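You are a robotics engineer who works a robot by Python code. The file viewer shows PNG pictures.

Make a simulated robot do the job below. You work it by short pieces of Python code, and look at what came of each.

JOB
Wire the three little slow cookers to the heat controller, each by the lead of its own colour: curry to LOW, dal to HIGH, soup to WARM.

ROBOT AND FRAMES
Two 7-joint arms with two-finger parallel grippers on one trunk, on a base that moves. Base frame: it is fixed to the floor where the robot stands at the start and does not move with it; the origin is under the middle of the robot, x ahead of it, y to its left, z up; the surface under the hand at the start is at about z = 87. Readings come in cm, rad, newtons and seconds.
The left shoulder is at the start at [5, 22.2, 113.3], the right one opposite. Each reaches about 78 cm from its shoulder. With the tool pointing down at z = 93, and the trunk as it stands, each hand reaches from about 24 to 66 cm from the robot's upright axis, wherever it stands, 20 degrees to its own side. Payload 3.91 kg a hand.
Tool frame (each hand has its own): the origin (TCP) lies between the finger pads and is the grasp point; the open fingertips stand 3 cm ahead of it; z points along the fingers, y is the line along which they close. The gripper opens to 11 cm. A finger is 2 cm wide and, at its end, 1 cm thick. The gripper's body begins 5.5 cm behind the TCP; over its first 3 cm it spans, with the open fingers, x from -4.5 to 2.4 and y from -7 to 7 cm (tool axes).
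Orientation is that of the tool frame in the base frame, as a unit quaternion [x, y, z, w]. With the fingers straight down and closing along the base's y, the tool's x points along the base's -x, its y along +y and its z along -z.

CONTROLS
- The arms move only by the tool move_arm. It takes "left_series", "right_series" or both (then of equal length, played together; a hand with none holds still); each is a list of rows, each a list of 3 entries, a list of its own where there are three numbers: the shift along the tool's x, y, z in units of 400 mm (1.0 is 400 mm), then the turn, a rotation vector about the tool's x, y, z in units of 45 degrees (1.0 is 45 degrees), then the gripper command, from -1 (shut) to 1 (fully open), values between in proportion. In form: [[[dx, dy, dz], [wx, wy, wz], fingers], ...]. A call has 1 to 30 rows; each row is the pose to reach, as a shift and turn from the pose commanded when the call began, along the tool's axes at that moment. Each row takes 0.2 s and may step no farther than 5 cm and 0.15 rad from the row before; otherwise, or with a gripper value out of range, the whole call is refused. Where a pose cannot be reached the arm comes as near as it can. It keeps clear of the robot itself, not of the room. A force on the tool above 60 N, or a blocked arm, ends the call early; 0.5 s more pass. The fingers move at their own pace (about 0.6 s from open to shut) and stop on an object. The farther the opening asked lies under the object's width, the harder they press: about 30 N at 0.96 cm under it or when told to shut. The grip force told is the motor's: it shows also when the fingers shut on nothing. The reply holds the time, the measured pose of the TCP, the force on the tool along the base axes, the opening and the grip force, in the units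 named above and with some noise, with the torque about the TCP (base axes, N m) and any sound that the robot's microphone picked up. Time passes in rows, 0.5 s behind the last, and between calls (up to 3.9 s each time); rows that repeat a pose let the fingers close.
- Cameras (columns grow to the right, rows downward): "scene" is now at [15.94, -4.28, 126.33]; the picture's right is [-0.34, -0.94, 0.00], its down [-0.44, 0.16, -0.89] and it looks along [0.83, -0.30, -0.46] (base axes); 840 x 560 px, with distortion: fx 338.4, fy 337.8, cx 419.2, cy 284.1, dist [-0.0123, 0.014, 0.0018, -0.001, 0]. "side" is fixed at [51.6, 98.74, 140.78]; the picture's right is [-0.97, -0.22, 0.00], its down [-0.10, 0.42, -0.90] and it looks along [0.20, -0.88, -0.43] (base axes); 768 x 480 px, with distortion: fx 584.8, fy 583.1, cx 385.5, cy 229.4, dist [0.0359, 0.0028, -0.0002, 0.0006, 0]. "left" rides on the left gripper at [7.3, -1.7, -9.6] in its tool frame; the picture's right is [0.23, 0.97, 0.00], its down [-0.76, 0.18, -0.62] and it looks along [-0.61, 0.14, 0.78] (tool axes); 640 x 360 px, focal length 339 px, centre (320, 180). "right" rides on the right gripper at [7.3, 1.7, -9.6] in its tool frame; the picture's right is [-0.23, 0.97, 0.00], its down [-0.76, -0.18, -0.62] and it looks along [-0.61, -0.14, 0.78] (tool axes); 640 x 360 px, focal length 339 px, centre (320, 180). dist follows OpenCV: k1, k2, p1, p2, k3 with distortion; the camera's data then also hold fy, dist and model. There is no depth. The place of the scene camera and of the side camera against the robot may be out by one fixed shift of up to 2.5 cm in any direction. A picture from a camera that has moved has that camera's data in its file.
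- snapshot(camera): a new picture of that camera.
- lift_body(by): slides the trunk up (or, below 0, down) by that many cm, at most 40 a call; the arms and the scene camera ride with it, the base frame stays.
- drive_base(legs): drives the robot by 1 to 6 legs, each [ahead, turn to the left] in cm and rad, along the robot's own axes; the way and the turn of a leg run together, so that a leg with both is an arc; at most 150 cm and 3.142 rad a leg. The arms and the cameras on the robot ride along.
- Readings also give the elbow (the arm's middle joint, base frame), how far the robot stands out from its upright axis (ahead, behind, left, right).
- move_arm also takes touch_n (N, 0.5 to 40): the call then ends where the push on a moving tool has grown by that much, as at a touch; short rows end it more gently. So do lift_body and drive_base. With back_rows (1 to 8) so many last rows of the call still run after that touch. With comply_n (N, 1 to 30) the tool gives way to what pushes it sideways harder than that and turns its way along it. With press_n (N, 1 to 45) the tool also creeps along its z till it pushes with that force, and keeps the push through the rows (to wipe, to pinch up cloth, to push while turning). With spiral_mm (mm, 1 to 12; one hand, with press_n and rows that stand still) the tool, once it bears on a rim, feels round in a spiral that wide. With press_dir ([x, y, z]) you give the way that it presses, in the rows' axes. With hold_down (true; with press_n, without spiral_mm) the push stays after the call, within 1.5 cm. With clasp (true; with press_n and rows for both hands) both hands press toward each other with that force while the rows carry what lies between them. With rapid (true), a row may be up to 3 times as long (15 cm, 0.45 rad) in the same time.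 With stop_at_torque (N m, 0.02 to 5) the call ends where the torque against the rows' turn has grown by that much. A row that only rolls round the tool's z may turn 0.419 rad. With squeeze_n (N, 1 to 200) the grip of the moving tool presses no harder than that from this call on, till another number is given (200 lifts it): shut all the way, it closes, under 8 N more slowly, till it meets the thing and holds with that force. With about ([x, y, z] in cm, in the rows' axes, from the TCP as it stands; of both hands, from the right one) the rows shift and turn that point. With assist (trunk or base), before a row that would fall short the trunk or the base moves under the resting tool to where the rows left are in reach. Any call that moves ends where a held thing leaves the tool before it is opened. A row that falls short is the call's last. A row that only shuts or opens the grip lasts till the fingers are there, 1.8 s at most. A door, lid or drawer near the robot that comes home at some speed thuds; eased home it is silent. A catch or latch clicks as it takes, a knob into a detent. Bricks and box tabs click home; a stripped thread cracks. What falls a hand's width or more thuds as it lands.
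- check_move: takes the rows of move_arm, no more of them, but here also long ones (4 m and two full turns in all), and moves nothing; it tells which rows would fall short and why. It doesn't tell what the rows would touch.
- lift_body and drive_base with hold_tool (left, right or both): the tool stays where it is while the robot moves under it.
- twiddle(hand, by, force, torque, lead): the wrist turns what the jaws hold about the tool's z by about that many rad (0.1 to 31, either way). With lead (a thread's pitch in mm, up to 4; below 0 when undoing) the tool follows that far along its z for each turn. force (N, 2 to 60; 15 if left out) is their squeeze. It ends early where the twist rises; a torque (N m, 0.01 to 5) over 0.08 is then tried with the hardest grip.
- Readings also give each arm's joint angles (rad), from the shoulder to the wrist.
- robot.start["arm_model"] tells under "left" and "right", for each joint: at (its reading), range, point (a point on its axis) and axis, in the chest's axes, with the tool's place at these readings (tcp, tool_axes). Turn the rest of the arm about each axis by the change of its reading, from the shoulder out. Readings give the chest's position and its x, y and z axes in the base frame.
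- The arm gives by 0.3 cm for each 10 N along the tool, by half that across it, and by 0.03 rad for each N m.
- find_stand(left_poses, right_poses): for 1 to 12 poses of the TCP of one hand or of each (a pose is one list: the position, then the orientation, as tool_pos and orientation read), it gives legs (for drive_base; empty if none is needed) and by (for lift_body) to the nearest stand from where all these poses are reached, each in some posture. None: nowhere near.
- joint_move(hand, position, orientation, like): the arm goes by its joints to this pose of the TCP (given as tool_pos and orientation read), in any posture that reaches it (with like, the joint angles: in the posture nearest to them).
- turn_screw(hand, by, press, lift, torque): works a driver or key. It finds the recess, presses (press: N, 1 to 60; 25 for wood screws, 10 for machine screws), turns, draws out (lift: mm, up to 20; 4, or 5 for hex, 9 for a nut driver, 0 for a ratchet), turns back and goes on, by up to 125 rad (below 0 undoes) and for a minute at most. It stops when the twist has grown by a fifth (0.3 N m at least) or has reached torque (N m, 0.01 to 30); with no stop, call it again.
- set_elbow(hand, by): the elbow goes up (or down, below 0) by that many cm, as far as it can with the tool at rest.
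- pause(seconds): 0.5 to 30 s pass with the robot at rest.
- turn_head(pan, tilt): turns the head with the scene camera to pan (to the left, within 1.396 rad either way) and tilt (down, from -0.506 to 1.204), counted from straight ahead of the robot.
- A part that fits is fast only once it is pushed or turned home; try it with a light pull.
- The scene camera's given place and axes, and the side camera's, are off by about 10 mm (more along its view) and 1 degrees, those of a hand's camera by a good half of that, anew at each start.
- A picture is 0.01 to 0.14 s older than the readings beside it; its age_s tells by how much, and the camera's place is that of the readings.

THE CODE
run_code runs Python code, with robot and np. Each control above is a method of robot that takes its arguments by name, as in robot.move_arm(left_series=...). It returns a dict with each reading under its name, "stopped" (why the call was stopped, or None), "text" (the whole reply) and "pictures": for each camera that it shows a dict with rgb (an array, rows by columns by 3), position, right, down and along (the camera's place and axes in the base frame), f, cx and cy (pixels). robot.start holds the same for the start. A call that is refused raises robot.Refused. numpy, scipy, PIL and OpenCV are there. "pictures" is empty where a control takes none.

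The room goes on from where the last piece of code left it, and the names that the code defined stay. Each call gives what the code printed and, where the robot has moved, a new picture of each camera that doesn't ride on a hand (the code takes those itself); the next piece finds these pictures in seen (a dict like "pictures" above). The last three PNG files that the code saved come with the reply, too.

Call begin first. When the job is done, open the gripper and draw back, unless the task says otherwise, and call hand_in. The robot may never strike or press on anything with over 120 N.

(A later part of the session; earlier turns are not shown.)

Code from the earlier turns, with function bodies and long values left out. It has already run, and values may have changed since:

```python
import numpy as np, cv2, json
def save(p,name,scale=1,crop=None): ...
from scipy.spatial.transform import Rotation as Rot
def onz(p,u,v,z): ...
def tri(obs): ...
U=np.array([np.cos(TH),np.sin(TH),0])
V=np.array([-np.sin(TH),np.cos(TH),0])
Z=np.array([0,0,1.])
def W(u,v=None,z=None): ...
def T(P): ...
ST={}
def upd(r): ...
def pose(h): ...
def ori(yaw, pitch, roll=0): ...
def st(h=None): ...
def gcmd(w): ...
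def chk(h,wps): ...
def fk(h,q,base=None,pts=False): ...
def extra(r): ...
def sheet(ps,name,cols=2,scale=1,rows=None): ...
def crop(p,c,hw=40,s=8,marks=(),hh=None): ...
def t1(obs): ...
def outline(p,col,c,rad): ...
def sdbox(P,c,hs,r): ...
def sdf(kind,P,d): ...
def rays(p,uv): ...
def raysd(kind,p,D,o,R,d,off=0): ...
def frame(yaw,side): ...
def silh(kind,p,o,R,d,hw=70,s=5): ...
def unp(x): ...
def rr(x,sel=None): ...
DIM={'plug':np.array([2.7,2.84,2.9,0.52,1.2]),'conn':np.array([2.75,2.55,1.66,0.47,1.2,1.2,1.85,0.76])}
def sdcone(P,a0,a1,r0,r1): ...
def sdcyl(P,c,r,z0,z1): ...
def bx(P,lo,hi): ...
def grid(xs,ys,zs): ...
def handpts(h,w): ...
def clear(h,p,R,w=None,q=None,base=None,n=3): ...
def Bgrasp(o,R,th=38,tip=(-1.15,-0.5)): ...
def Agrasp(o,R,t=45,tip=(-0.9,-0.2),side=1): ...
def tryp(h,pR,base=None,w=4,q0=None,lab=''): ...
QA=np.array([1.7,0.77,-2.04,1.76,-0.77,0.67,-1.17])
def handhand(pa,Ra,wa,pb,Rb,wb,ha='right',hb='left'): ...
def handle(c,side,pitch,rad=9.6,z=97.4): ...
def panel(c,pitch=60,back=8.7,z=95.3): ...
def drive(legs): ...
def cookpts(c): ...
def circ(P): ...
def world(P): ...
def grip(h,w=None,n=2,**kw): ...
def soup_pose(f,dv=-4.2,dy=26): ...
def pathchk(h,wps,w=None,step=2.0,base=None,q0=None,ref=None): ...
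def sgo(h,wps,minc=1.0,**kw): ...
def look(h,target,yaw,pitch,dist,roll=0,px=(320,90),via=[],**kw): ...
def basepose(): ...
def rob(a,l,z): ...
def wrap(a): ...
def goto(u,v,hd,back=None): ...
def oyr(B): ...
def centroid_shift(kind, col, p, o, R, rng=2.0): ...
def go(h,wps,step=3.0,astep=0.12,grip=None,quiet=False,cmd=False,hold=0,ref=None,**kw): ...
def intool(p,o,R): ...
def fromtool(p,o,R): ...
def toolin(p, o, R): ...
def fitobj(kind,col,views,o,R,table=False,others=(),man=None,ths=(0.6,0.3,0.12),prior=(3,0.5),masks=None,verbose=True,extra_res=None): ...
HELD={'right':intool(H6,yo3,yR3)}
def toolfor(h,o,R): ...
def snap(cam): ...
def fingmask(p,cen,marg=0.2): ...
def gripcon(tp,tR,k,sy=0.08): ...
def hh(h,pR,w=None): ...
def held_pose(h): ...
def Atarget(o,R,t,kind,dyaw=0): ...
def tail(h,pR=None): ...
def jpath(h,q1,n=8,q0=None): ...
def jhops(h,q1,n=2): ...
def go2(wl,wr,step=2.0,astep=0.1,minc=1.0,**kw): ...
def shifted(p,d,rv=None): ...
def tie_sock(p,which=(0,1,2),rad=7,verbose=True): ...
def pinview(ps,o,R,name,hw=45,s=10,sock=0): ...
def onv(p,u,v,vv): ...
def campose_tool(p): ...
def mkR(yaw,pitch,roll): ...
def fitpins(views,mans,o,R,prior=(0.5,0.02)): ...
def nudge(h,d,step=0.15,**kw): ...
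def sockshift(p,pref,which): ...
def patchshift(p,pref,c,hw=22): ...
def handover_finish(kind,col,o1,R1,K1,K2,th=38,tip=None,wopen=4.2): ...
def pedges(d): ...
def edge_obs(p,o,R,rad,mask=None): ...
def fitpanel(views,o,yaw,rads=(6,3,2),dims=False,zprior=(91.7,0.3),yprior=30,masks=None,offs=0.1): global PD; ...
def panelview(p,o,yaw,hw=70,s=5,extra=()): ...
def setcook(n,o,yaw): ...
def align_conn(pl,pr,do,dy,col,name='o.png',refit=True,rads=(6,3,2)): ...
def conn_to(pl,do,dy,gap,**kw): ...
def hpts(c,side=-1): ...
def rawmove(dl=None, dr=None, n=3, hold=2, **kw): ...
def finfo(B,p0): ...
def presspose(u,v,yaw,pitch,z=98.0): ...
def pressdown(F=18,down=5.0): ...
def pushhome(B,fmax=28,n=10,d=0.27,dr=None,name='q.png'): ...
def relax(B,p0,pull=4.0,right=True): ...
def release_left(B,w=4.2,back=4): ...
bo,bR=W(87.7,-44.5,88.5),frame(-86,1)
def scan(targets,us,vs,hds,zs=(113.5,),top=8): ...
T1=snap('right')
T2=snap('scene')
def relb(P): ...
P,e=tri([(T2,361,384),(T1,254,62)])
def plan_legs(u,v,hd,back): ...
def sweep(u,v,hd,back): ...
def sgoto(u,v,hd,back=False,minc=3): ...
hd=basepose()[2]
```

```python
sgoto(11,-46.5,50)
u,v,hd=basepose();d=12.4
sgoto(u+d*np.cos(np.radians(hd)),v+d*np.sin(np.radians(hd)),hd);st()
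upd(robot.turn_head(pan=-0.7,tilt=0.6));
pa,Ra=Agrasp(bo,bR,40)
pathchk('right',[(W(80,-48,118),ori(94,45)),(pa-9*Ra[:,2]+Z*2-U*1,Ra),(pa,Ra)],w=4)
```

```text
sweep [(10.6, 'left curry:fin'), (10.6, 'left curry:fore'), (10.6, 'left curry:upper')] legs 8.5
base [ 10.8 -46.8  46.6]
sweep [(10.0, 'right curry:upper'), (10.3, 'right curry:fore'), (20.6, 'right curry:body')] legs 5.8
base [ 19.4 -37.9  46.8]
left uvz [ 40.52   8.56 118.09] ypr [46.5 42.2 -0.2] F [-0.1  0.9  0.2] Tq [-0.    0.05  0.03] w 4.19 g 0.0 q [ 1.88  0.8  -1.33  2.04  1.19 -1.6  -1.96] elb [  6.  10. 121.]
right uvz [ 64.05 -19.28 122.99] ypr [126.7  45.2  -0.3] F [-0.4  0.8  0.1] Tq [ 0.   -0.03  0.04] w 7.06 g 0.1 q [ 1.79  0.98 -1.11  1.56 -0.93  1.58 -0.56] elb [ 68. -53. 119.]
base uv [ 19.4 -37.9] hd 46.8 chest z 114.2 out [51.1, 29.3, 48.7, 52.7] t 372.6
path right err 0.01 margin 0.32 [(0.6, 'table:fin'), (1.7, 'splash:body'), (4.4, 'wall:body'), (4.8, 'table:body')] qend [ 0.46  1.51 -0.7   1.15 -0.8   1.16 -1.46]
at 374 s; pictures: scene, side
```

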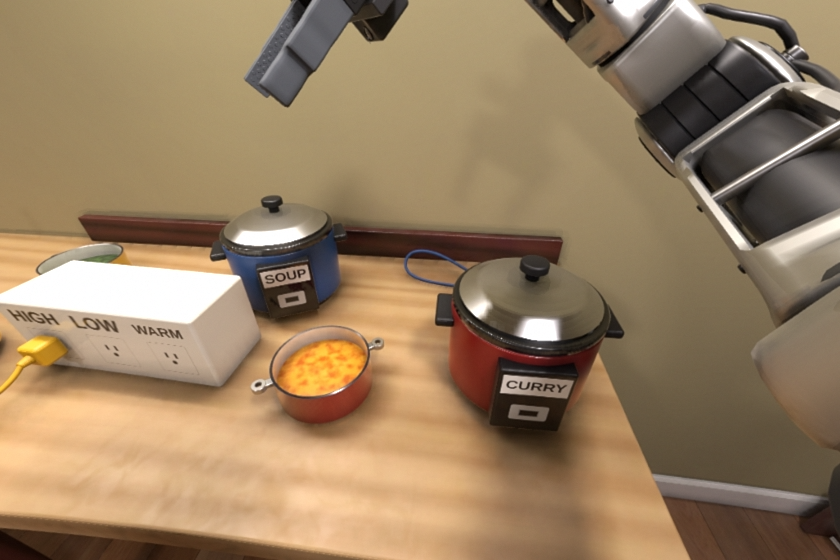

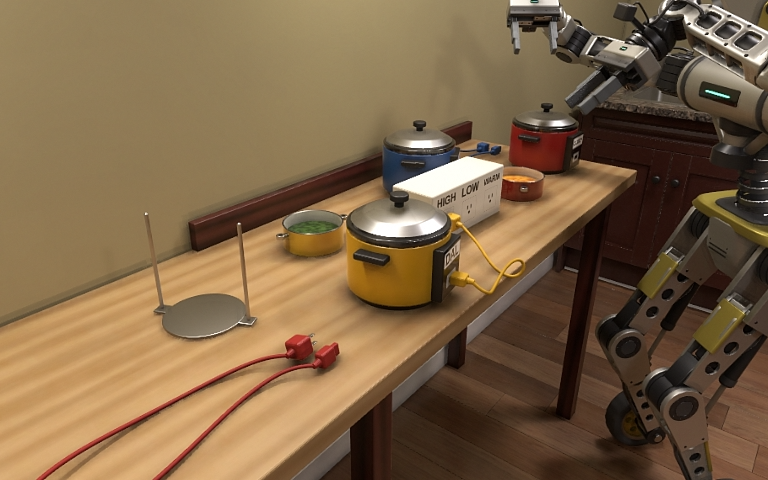

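```python
def now(h): print(h,'clear now',clear(h,*pose(h),None,np.array(ST[h+'_joint angles']),n=4))
sgo('right',[(W(80,-46,120),ori(94,45))],step=2.5);now('right')
sgo('right',[(W(85,-49,106),ori(94,48))],step=2);now('right')
robot.pause(seconds=0.5);H1=snap('right');save(H1,'h.png',2,(0,0,640,260))
```

```text
path right err 0.00 margin 0.27 [(12.1, 'wall:body'), (12.3, 'curry:upper'), (12.5, 'curry:fin'), (13.3, 'curry:fore')] qend [ 0.54  1.99 -0.35  1.4  -0.54  1.48 -1.07]
right uvz [ 80.02 -46.15 119.83] ypr [94.3 45.   0.1] F [ 0.4  0.1 -0.1] Tq [-0.02  0.01  0.  ] w 7.06 g 0.0 q [ 1.69  1.61 -0.98  1.4  -1.02  1.78 -0.78] elb [ 61. -69. 115.]
right clear now [(12.1, 'wall:body'), (13.1, 'curry:fin'), (14.0, 'wall:wrist'), (14.1, 'wall:fore')]
path right err 0.00 margin 0.47 [(5.8, 'curry:fin'), (7.2, 'wall:body'), (9.1, 'wall:fore'), (9.1, 'wall:wrist')] qend [ 0.46  1.88 -0.65  1.3  -0.54  1.31 -1.4 ]
right uvz [ 84.82 -48.83 106.29] ypr [94.  47.9  0.1] F [-0.2 -0.2  0.5] Tq [-0.02 -0.05 -0.01] w 7.06 g 0.0 q [ 1.46  1.71 -1.25  1.31 -0.92  1.5  -1.18] elb [ 59. -71. 115.]
right clear now [(5.8, 'curry:fin'), (7.3, 'wall:body'), (9.3, 'wall:fore'), (9.3, 'wall:wrist')]
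at 380 s; pictures: scene, side, h.png
```

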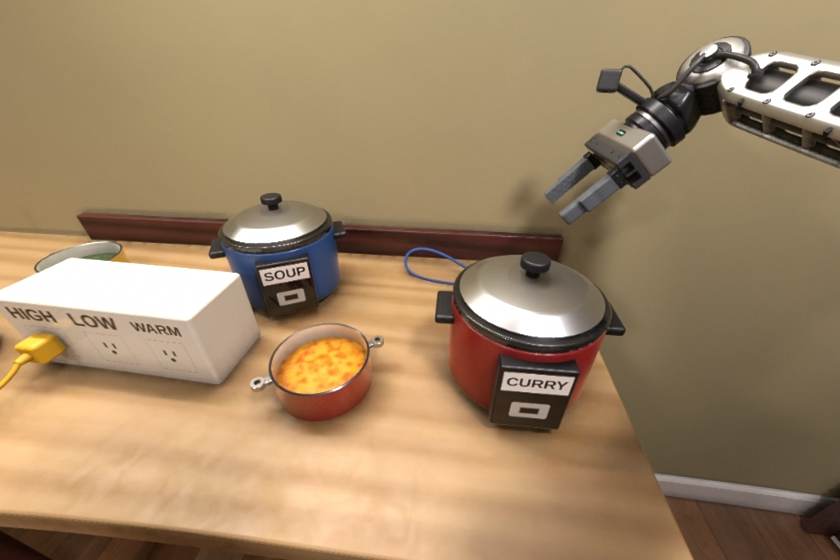

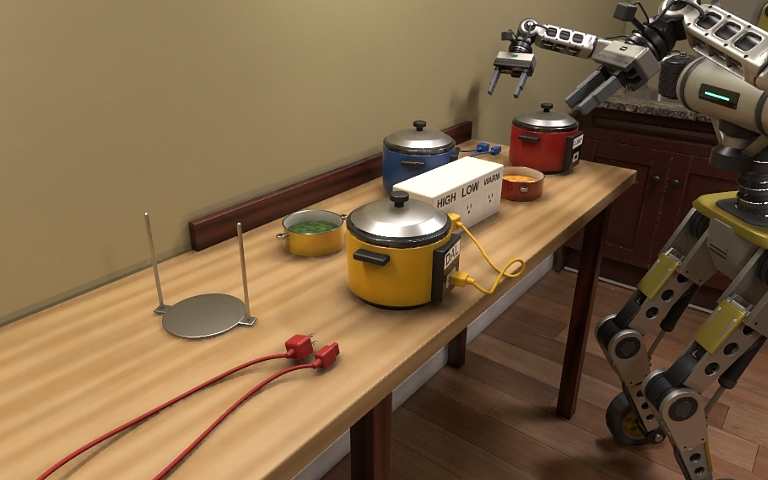

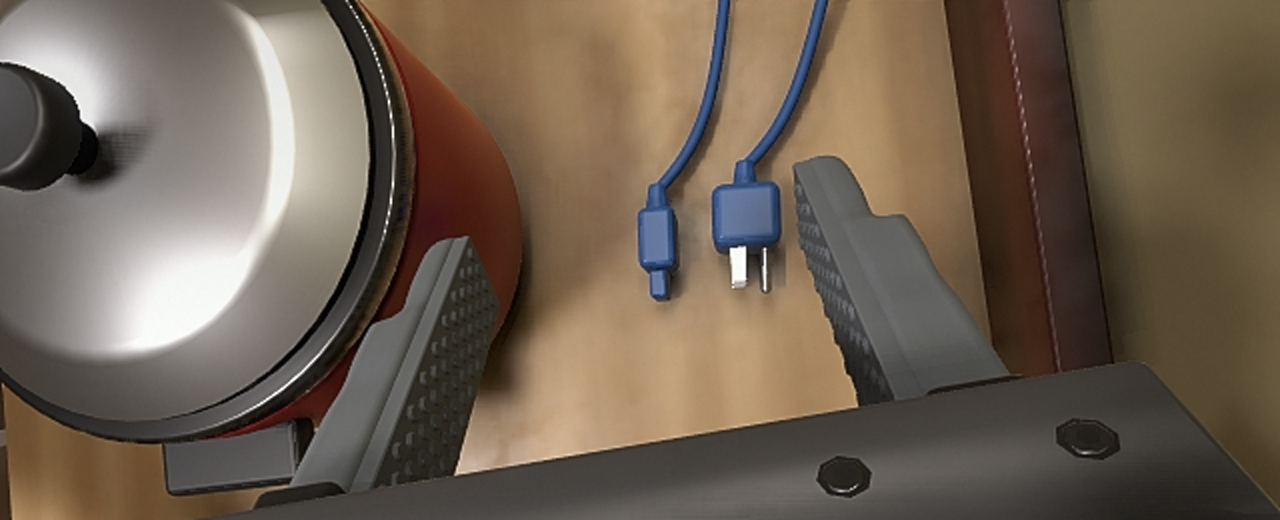

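```python
print('splash foot',T(onz(H1,944/2,0,87.1)),T(onz(H1,991/2,370/2,87.1)),'wall line z92',T(onz(H1,1059/2,0,92)),T(onz(H1,1113/2,360/2,92)))
c0=onz(H1,373.5,124,88.9);c0[2]=88.48
bo,bR=fitobj('plug','blue',[H1],c0,frame(-93,1),table=True)
c0=onz(H1,329.5,134,88.9);c0[2]=88.3
co,cR=fitobj('conn','blue',[H1],c0,frame(-93,1),table=True)
pa,Ra=Agrasp(bo,bR,42)
print(clear('right',pa,Ra,3.9))
sgo('right',[(pa-5*Ra[:,2]+Z*0.5,Ra)],step=1.5,grip=gcmd(3.9));now('right')
robot.pause(seconds=0.5);H2=snap('right')
bo,bR=fitobj('plug','blue',[H2],bo,bR,table=True);co,cR=fitobj('conn','blue',[H2],co,cR,table=True)
print('gap',bR[:,2]@(co-bo)-1.45-0.8)
sheet([silh('plug',H2,bo,bR,DIM['plug'],70,4),silh('conn',H2,co,cR,DIM['conn'],70,4)],'h.png')
```

```text
splash foot [ 97.372 -34.155  87.1  ] [ 97.227 -50.808  87.1  ] wall line z92 [ 99.638 -37.424  92.   ] [ 99.693 -50.806  92.   ]
plug at [ 87.35 -44.05  88.48] yaw/pitch/roll [-96.   0.  90.] n 68 rms 0.037 off []
conn at [ 83.31 -44.59  88.3 ] yaw/pitch/roll [-96.6  -0.   90. ] n 75 rms 0.041 off []
[(0.5, 'table:fin'), (3.4, 'splash:body'), (4.4, 'curry:body')]
path right err 0.00 margin 0.70 [(4.7, 'table:fin'), (4.8, 'splash:body'), (5.7, 'curry:body'), (6.4, 'wall:body')] qend [ 0.58  1.76 -0.97  1.33 -0.54  0.99 -1.42]
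right uvz [ 86.99 -48.57  94.67] ypr [83.8 48.3 -0.2] F [-0.9  0.5  0.3] Tq [-0.02 -0.02 -0.03] w 3.92 g 0.0 q [ 1.3   1.71 -1.52  1.33 -0.77  1.07 -1.29] elb [ 59. -71. 114.]
right clear now [(4.7, 'splash:body'), (4.7, 'table:fin'), (5.8, 'curry:body'), (6.2, 'wall:body')]
plug at [ 87.37 -44.02  88.48] yaw/pitch/roll [-96.4  -0.   90. ] n 101 rms 0.046 off []
conn at [ 83.46 -44.61  88.3 ] yaw/pitch/roll [-94.6  -0.   90. ] n 65 rms 0.029 off []
gap 1.5611594405512024
at 383 s; pictures: scene, side, h.png
```

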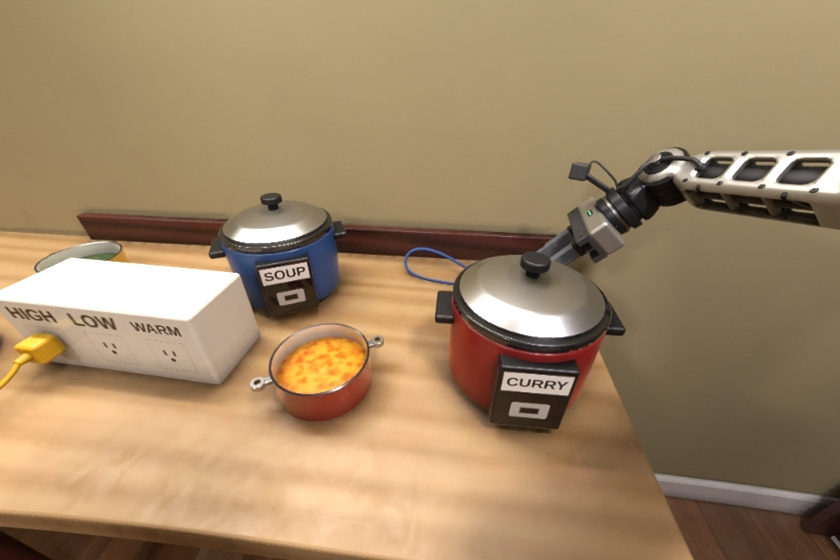

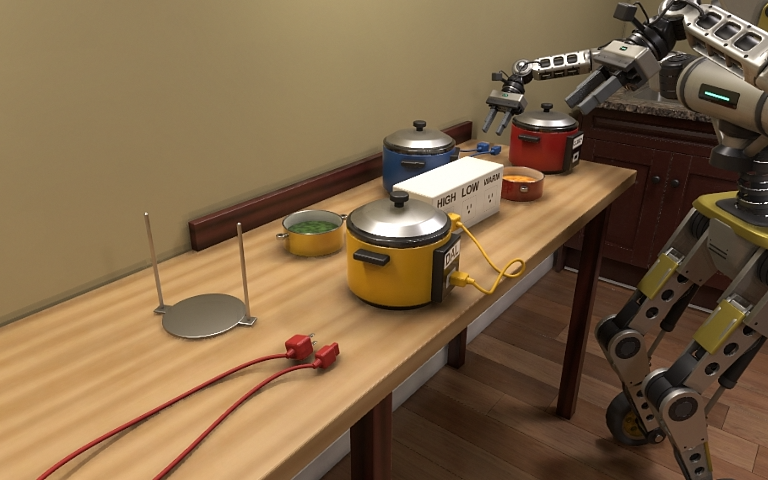

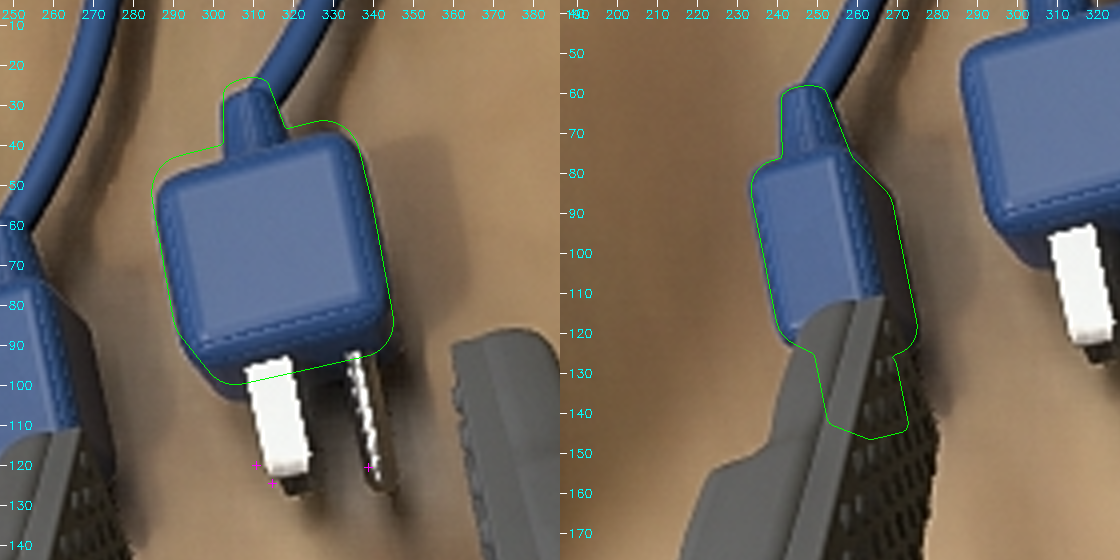

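```python
def score(p,col):
    f=cv2.GaussianBlur(p['rgb'].astype(np.float32),(0,0),0.6)+1;R,G,B=f[...,0],f[...,1],f[...,2]
    if col=='yellow': return (0.34-B/R)*(R>45)-(R<=45)*0.2
    if col=='red': return (0.47-G/R)*(R>30)-(R<=30)*0.2
    if col=='blue': return (B-R-4)/(B+R+10)-0.04
bo,bR=fitobj('plug','blue',[H2],bo+0.15*bR[:,0],bR,table=True,ths=(0.3,0.15))
pa,Ra=Agrasp(bo,bR,42);pa=pa-0.22*bR[:,2]
r=go('right',[(pa-2.5*Ra[:,2],Ra),(pa,Ra)],ref=campose_tool(H2),step=0.6,touch_n=3)
H4=snap('right')
if not r['stopped']:
    grip('right',None,3);st('right');H5=snap('right');now('right')
    HELD['right']=intool(H5,bo-0.2*bR[:,2],bR)
    p,R=pose('right');go('right',[(p+Z*2,R)],step=0.7);H6=snap('right')
    sheet([crop(H4,(320,110),70,4),crop(H5,(320,110),70,4),silh('plug',H6,*fromtool(H6,*HELD['right']),DIM['plug'],70,4)],'h.png',3)
```

```text
plug at [ 87.39 -44.2   88.48] yaw/pitch/roll [-95.2   0.   90. ] n 121 rms 0.057 off []
right uvz [ 87.67 -45.48  90.62] ypr [84.7 47.8 -0.3] F [-0.3 -0.3 -0.2] Tq [0. 0. 0.] w 3.92 g 0.0 q [ 1.24  1.61 -1.58  1.29 -0.7   0.96 -1.36] elb [ 61. -69. 114.]
right uvz [ 87.67 -45.47  90.63] ypr [84.6 47.8  0.1] F [0.8 0.  0.1] Tq [-0.02  0.01  0.01] w 2.87 g 29.7 q [ 1.24  1.61 -1.58  1.29 -0.7   0.96 -1.36] elb [ 61. -69. 113.]
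right clear now [(0.6, 'table:fin'), (2.9, 'splash:body'), (4.6, 'table:body'), (4.9, 'curry:body')]
right uvz [ 87.61 -45.56  92.59] ypr [84.9 47.8  0.1] F [-0.4 -0.2 -0.7] Tq [0.01 0.04 0.02] w 2.87 g 29.9 q [ 1.26  1.63 -1.53  1.31 -0.75  1.   -1.3 ] elb [ 61. -69. 114.]
at 387 s; pictures: scene, side, h.png
```

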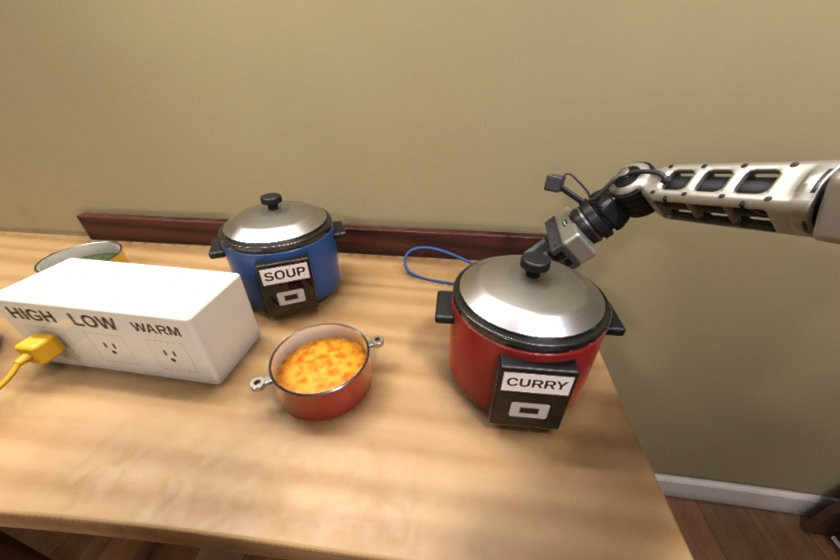

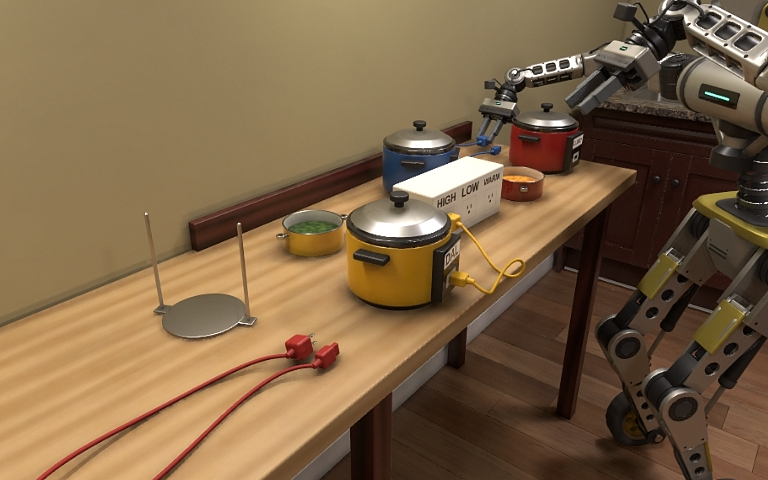

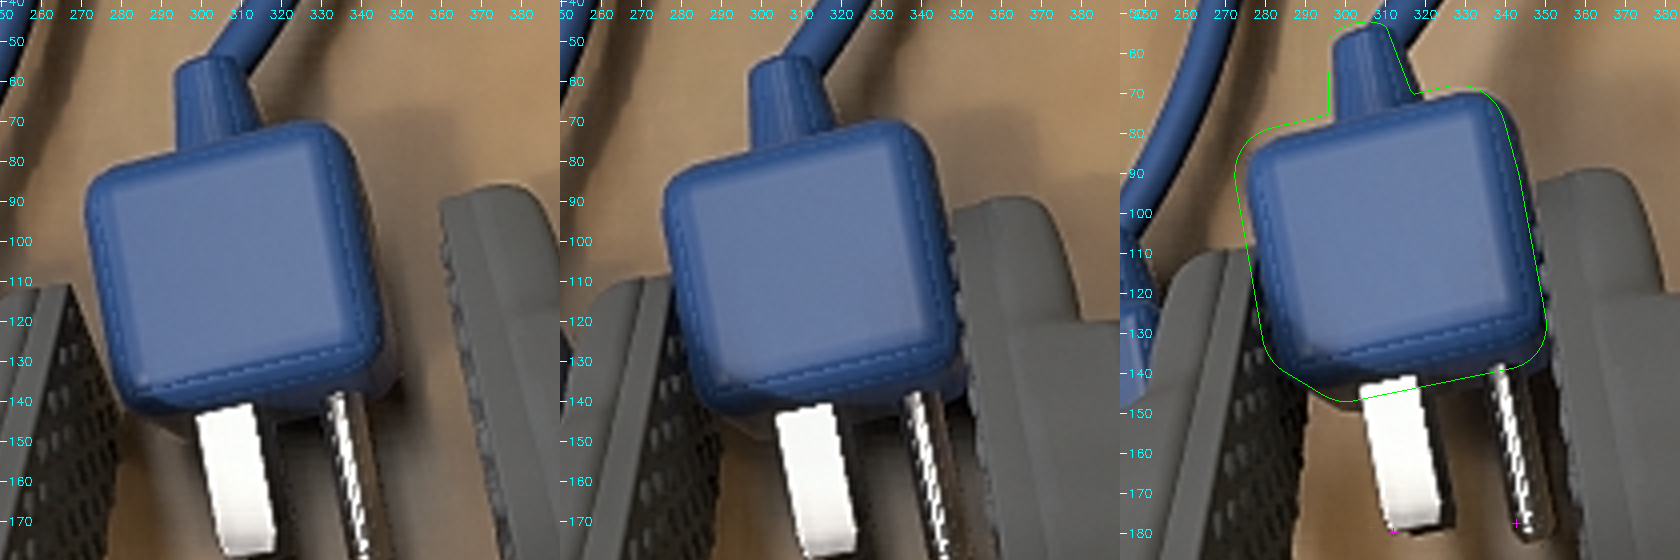

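```python
p,R=pose('right')
sgo('right',[(p+Z*14-U*0.5+V*1,R),(p+Z*24-U*2+V*6,R)],step=1.2)
r=upd(robot.lift_body(by=8));print(r['stopped'],extra(r));st()
upd(robot.turn_head(pan=-0.65,tilt=0.5));robot.pause(seconds=1.5);
```

```text
path right err 0.00 margin 0.64 [(3.9, 'splash:body'), (4.3, 'table:fin'), (4.8, 'curry:body'), (5.7, 'wall:body')] qend [ 0.03  1.92  0.1   1.32 -0.69  1.3  -0.89]
right uvz [ 85.5  -39.5  116.51] ypr [84.7 47.9  0.1] F [-0.5  0.2 -0.1] Tq [-0.01  0.    0.05] w 2.87 g 29.7 q [ 1.59  1.45 -1.    1.33 -1.21  1.59 -0.66] elb [ 64. -66. 115.]
None []
left uvz [ 40.64   8.69 125.83] ypr [46.5 42.1 -0.2] F [ 0.5  0.4 -0.5] Tq [ 0.03  0.03 -0.01] w 4.19 g 0.1 q [ 1.89  0.8  -1.32  2.04  1.19 -1.6  -1.96] elb [  6.  10. 129.]
right uvz [ 85.48 -39.48 124.46] ypr [84.7 47.9  0.1] F [-0.2  0.2 -0.8] Tq [-0.05  0.03 -0.01] w 2.87 g 30.4 q [ 1.67  1.45 -1.08  1.33 -1.2   1.59 -0.67] elb [ 64. -65. 123.]
base uv [ 19.4 -37.7] hd 46.9 chest z 121.98 out [51.1, 29.3, 48.7, 62.4] t 393.7
at 396 s; pictures: scene, side
```

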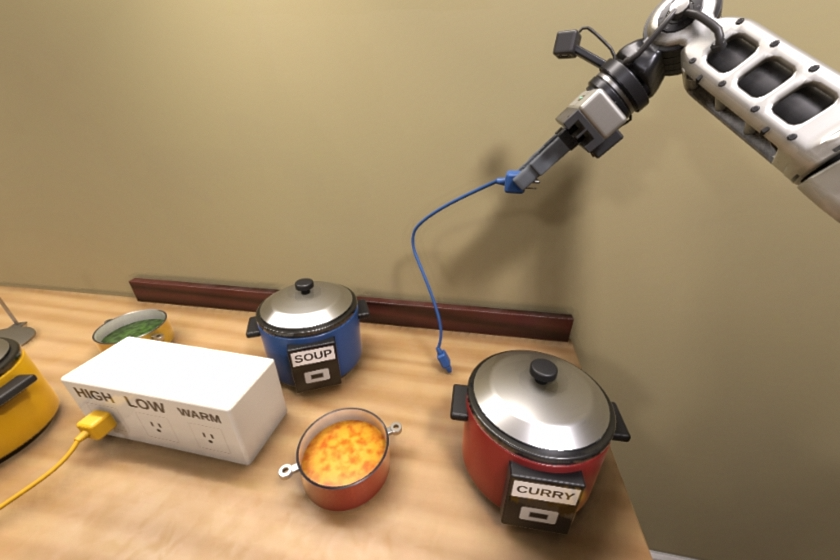

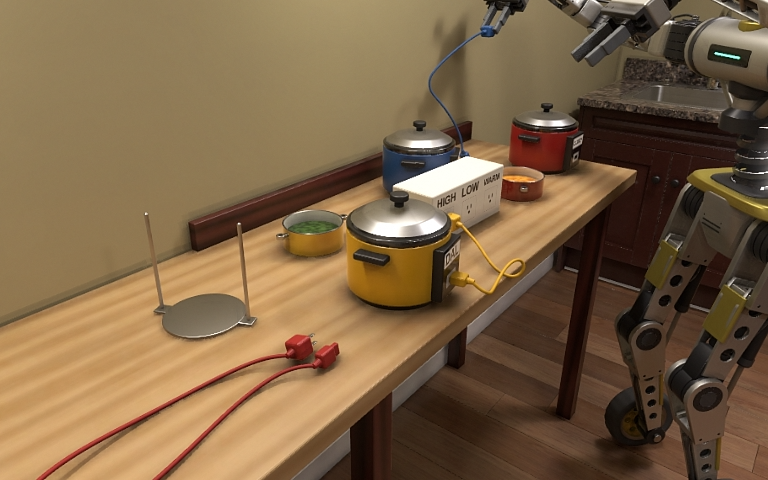

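```python
p,R=pose('right')
sgo('right',[(p+Z*8-U*2+V*2,R),(p+Z*15-U*6+V*4,R)],step=1.2)
robot.pause(seconds=1.5);V1=snap('scene');V2=snap('side')
```

```text
path right err 0.00 margin 0.20 [(8.1, 'wall:body'), (10.7, 'wall:cam'), (11.1, 'wall:fore'), (11.1, 'wall:wrist')] qend [ 2.34  1.18 -1.44  1.2  -1.18  1.81 -0.4 ]
right uvz [ 79.55 -35.49 139.5 ] ypr [84.8 48.   0.1] F [ 0.1 -0.3 -0.1] Tq [-0.08  0.03 -0.01] w 2.87 g 29.4 q [ 2.03  1.12 -0.95  1.19 -1.37  1.94 -0.36] elb [ 66. -58. 129.]
at 401 s; pictures: scene, side
```

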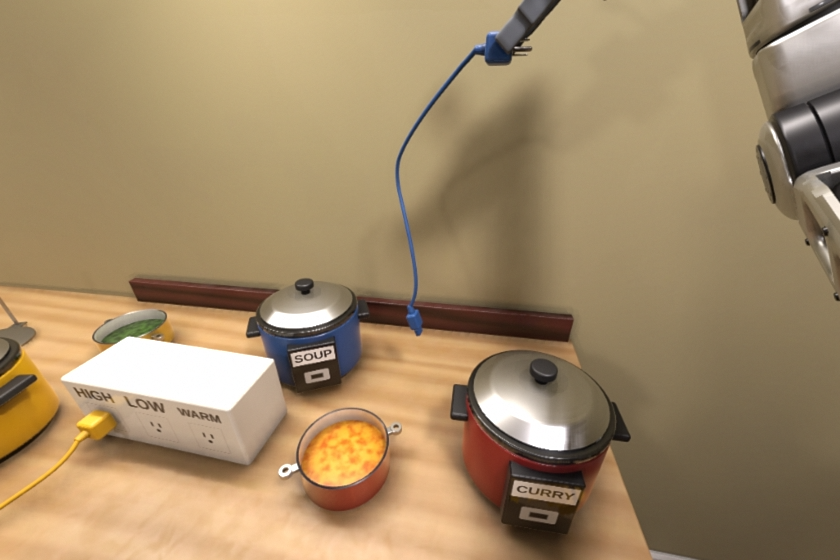

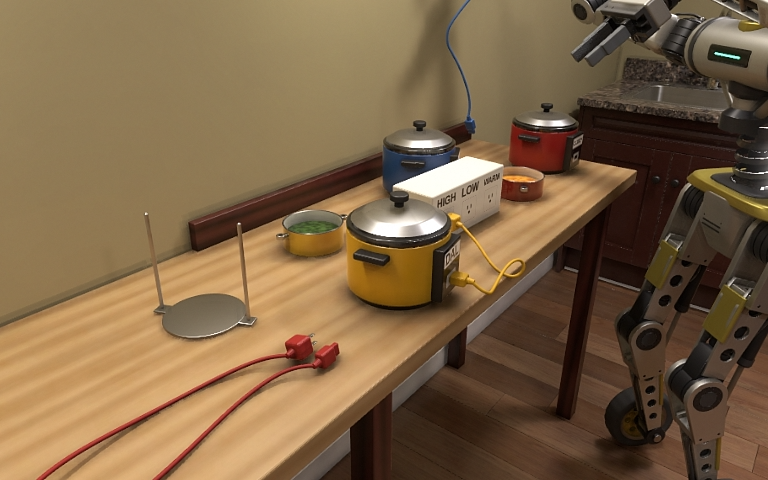

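```python
print(t1([(V1,418,335),(V2,472,134)]))
p,R=pose('right')
for yaw,pit in[(85,48),(85,38),(95,40)]:
    pathchk('right',[(W(66,-35,139.5),ori(yaw,pit)),(W(54,-34,138),ori(yaw,pit))])
chk('right',[(W(66,-35,139.5),ori(85,42)),(W(54,-34,138),ori(85,42))]);
```

```text
(array([ 81.65, -24.46,  97.3 ]), [0.93, 0.93])
path right err 0.00 margin 0.19 [(15.6, 'wall:body'), (18.2, 'wall:cam'), (18.5, 'wall:fore'), (18.5, 'wall:wrist')] qend [ 2.32  1.24 -1.04  2.07 -0.93  1.75  0.52]
path right err 0.00 margin 0.21 [(15.6, 'wall:body'), (18.2, 'wall:cam'), (18.6, 'wall:fore'), (18.6, 'wall:wrist')] qend [ 2.17  1.34 -0.86  2.17 -0.98  1.62  0.51]
path right err 0.00 margin 0.20 [(15.5, 'wall:body'), (18.2, 'wall:cam'), (18.2, 'wall:fore'), (18.2, 'wall:wrist')] qend [ 2.13  1.34 -0.88  2.1  -0.88  1.61  0.32]
every row is in reach
at 401 s; pictures: scene, side
```

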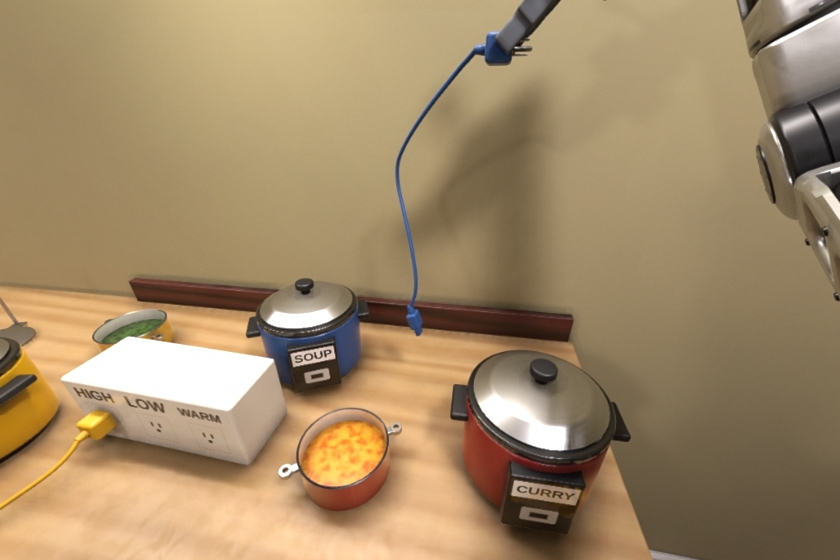

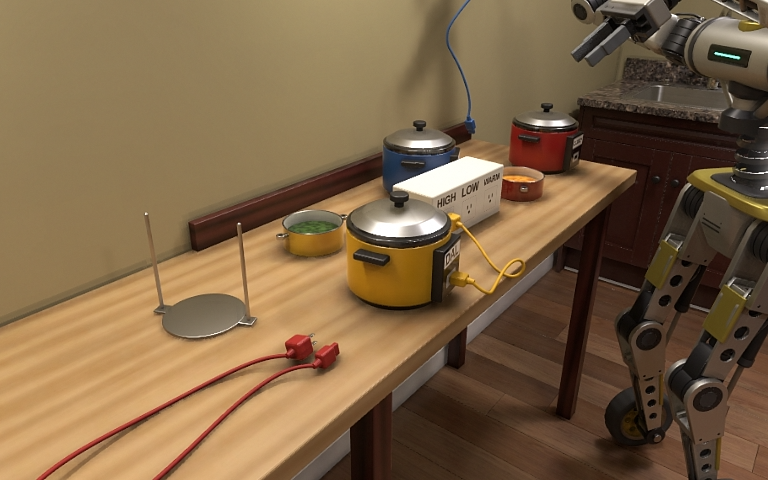

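```python
p,R=pose('right')
sgo('right',[(W(68,-34,140.5),ori(88,46)),(W(55,-33,140.5),ori(100,46))],step=1.0,astep=0.03)
robot.pause(seconds=1);V1=snap('scene');V2=snap('side');save(V1,'v.png')
print(hh('right',pose('right')),sweep(3,-8,0,False))
```

```text
path right err 0.00 margin 0.19 [(15.6, 'wall:body'), (18.2, 'wall:cam'), (18.4, 'wall:fore'), (18.4, 'wall:wrist')] qend [ 2.29  1.21 -1.06  1.91 -0.84  1.72  0.21]
right uvz [ 55.03 -33.03 140.66] ypr [100.   45.9   0.2] F [ 0.1  0.  -0.2] Tq [-0.05 -0.02  0.01] w 2.91 g 29.9 q [ 2.13  1.15 -0.85  1.89 -0.89  1.78  0.26] elb [ 66. -59. 130.]
sweep [(16.2, 'right curry:upper'), (18.2, 'right curry:fore'), (22.9, 'right wall:fore')] legs -1.8
(np.float64(30.23), np.float64(30.23)) -1.7651690947004255
at 408 s; pictures: scene, side, v.png
```

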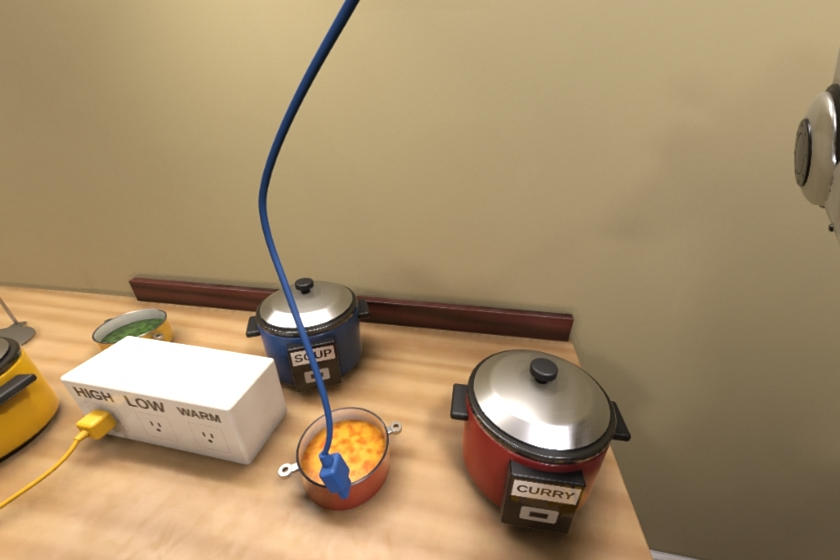

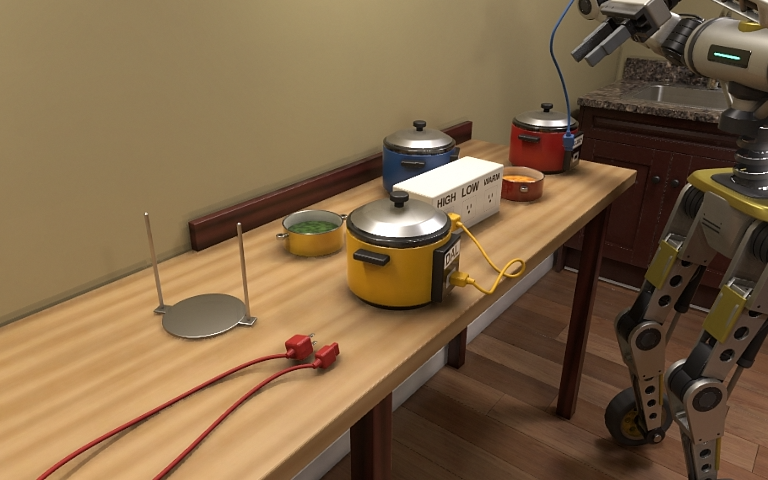

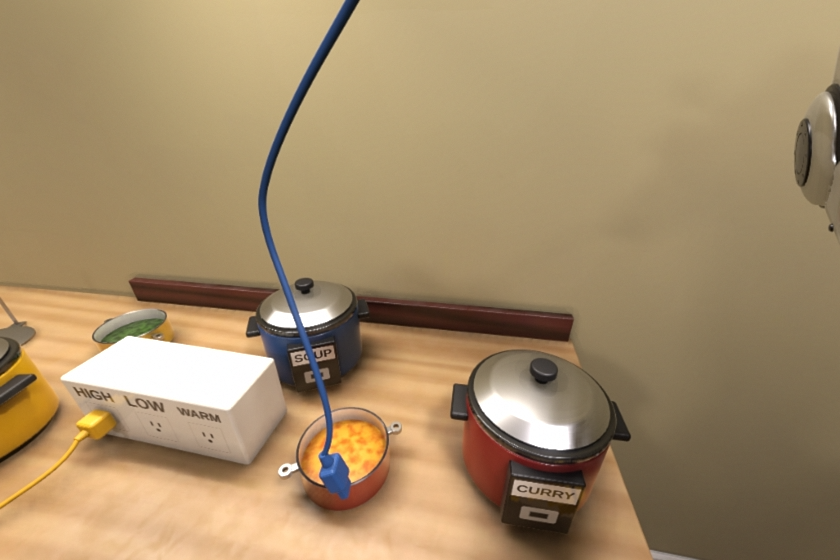

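```python
drive([[-12,0]])
sgoto(3,-9,0)
upd(robot.turn_head(pan=0,tilt=0.65));robot.pause(seconds=2);st()
```

```text
sweep [(18.6, 'right curry:fore'), (18.6, 'right curry:upper'), (24.6, 'left dal:fin')] legs 8.6
base [ 3.6 -8.5  0.4]
left uvz [ 51.49   8.   126.12] ypr [ 0.  42.  -0.1] F [0.6 0.7 0.1] Tq [-0.03  0.02  0.  ] w 4.19 g 0.0 q [ 1.89  0.8  -1.32  2.03  1.2  -1.61 -1.96] elb [ 29.  34. 129.]
right uvz [ 31.45 -31.28 140.62] ypr [53.8 45.9  0.1] F [-0.7  1.2 -0.6] Tq [-0.07  0.03 -0.01] w 2.91 g 30.4 q [ 2.13  1.15 -0.85  1.89 -0.89  1.78  0.26] elb [ 20. -57. 130.]
base uv [ 3.6 -8.5] hd 0.4 chest z 121.7 out [51.1, 29.3, 48.6, 55.8] t 427.8
at 430 s; pictures: scene, side
```

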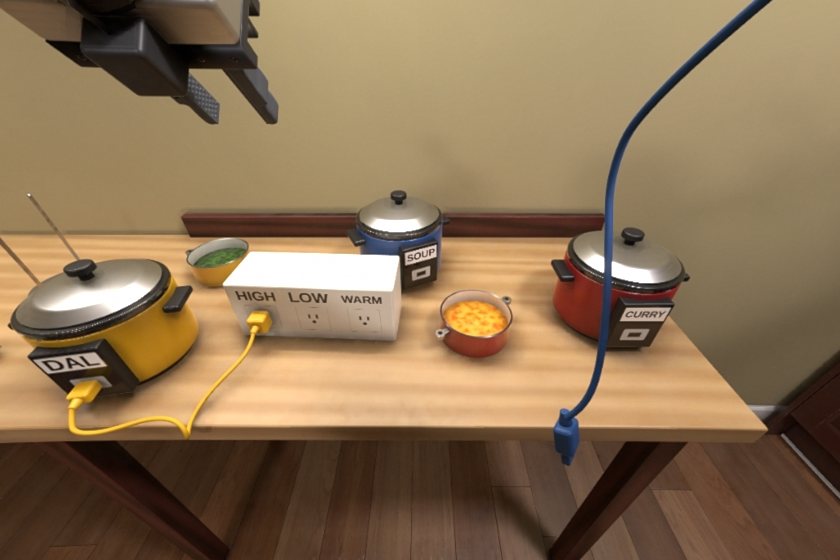

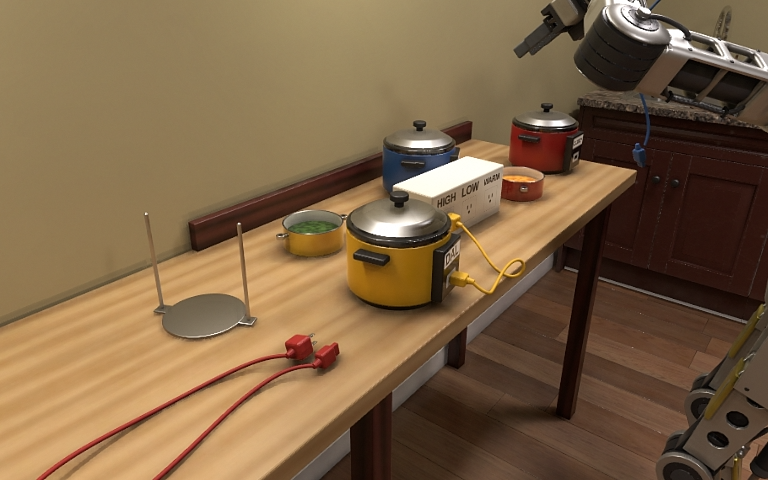

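```python
sgo('left',[(W(47,22,126),ori(-10,38))])
sgo('right',[toolfor('right',W(51,-24,134),frame(-95,1))],step=1.5,astep=0.05)
robot.pause(seconds=1.5);V1=snap('scene');V2=snap('side')
r=upd(robot.lift_body(by=-6));print(r['stopped'],extra(r));st()
```

```text
path left err 0.00 margin 0.34 [(23.0, 'dal:fin'), (26.3, 'dal:body'), (26.7, 'ctrl:fin'), (32.3, 'dal:fore')] qend [ 1.78  1.4  -1.16  2.17  1.43 -1.31 -2.51]
left uvz [ 46.91  22.   126.01] ypr [-9.8 37.9 -0.1] F [-0.4 -0.1  0. ] Tq [ 0.02 -0.01  0.  ] w 4.19 g 0.1 q [ 1.79  1.4  -1.17  2.18  1.43 -1.31 -2.5 ] elb [ 14.  43. 124.]
path right err 0.00 margin 0.32 [(34.0, 'curry:body'), (34.8, 'curry:fin'), (39.8, 'curry:fore'), (40.2, 'curry:upper')] qend [ 2.14  0.74 -1.51  1.2  -0.74  1.62 -0.74]
right uvz [ 50.72 -25.15 136.16] ypr [84.7 48.   0. ] F [ 0.1  0.  -1. ] Tq [-0.1   0.05 -0.04] w 2.91 g 30.1 q [ 1.86  0.67 -0.97  1.21 -1.06  1.81 -0.58] elb [ 32. -48. 130.]
None []
left uvz [ 46.85  22.02 120.03] ypr [-9.8 37.9 -0.1] F [ 0.  -0.5  0.3] Tq [ 0.    0.   -0.03] w 4.19 g 0.1 q [ 1.81  1.4  -1.19  2.18  1.43 -1.31 -2.5 ] elb [ 15.  43. 118.]
right uvz [ 50.64 -25.21 130.31] ypr [84.7 48.   0. ] F [ 0.   0.1 -1.3] Tq [-0.04  0.01  0.03] w 2.91 g 30.1 q [ 1.87  0.68 -0.99  1.22 -1.05  1.8  -0.58] elb [ 32. -48. 124.]
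base uv [ 3.6 -8.5] hd 0.4 chest z 115.75 out [52.4, 29.3, 57.8, 46.6] t 442.1
at 442 s; pictures: scene, side
```

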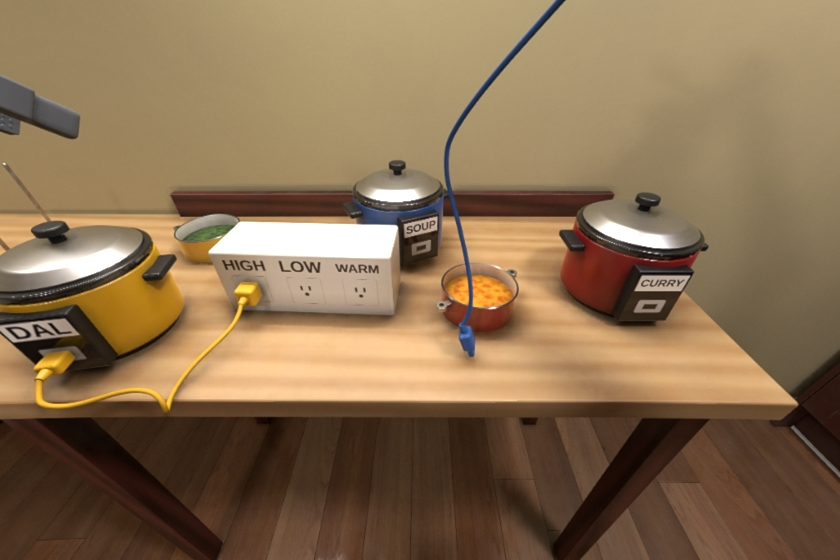

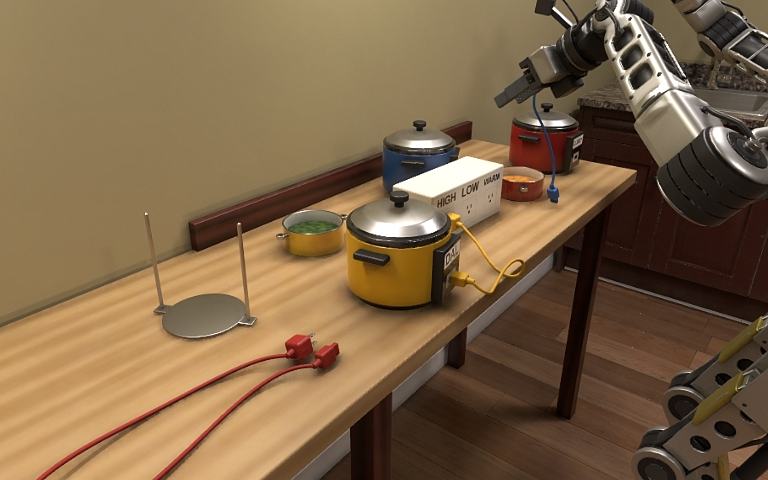

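```python
V1=snap('scene');V2=snap('side');print(t1([(V1,472,356),(V2,555,203)]))
sgo('right',[toolfor('right',W(50.5,-22,126),frame(-95,1)),toolfor('right',W(50.5,-17,118),frame(-95,1))],step=0.8)
V3=snap('scene')
sgo('right',[toolfor('right',W(51,-12,105),frame(-95,1))],step=0.8)
V4=snap('scene')
sheet([crop(V3,(430,300),110,3),crop(V4,(400,300),110,3)],'v.png')
```

```text
(array([ 53.11, -16.2 ,  86.74]), [0.54, 0.54])
path right err 0.00 margin 0.42 [(22.8, 'curry:body'), (24.8, 'ctrl:fin'), (25.3, 'rbowl:fin'), (26.3, 'curry:fin')] qend [ 1.89  0.76 -1.41  1.55 -0.92  1.33 -0.59]
right uvz [ 50.43 -18.29 120.13] ypr [85.1 47.5  0.1] F [-0.4 -0.1 -1.3] Tq [-0.05 -0.   -0.02] w 2.91 g 30.1 q [ 1.63  0.7  -1.03  1.55 -1.14  1.5  -0.5 ] elb [ 32. -48. 118.]
path right err 0.00 margin 0.70 [(12.7, 'ctrl:fin'), (13.3, 'rbowl:fin'), (15.8, 'rbowl:body'), (16.4, 'curry:body')] qend [ 1.55  0.71 -1.36  1.69 -1.2   1.11 -0.54]
right uvz [ 51.05 -13.21 106.91] ypr [84.6 47.4  0.2] F [ 0.5 -0.4  0.2] Tq [-0.08 -0.    0.02] w 2.91 g 29.9 q [ 1.39  0.67 -1.16  1.7  -1.33  1.22 -0.5 ] elb [ 33. -48. 113.]
at 451 s; pictures: scene, side, v.png
```

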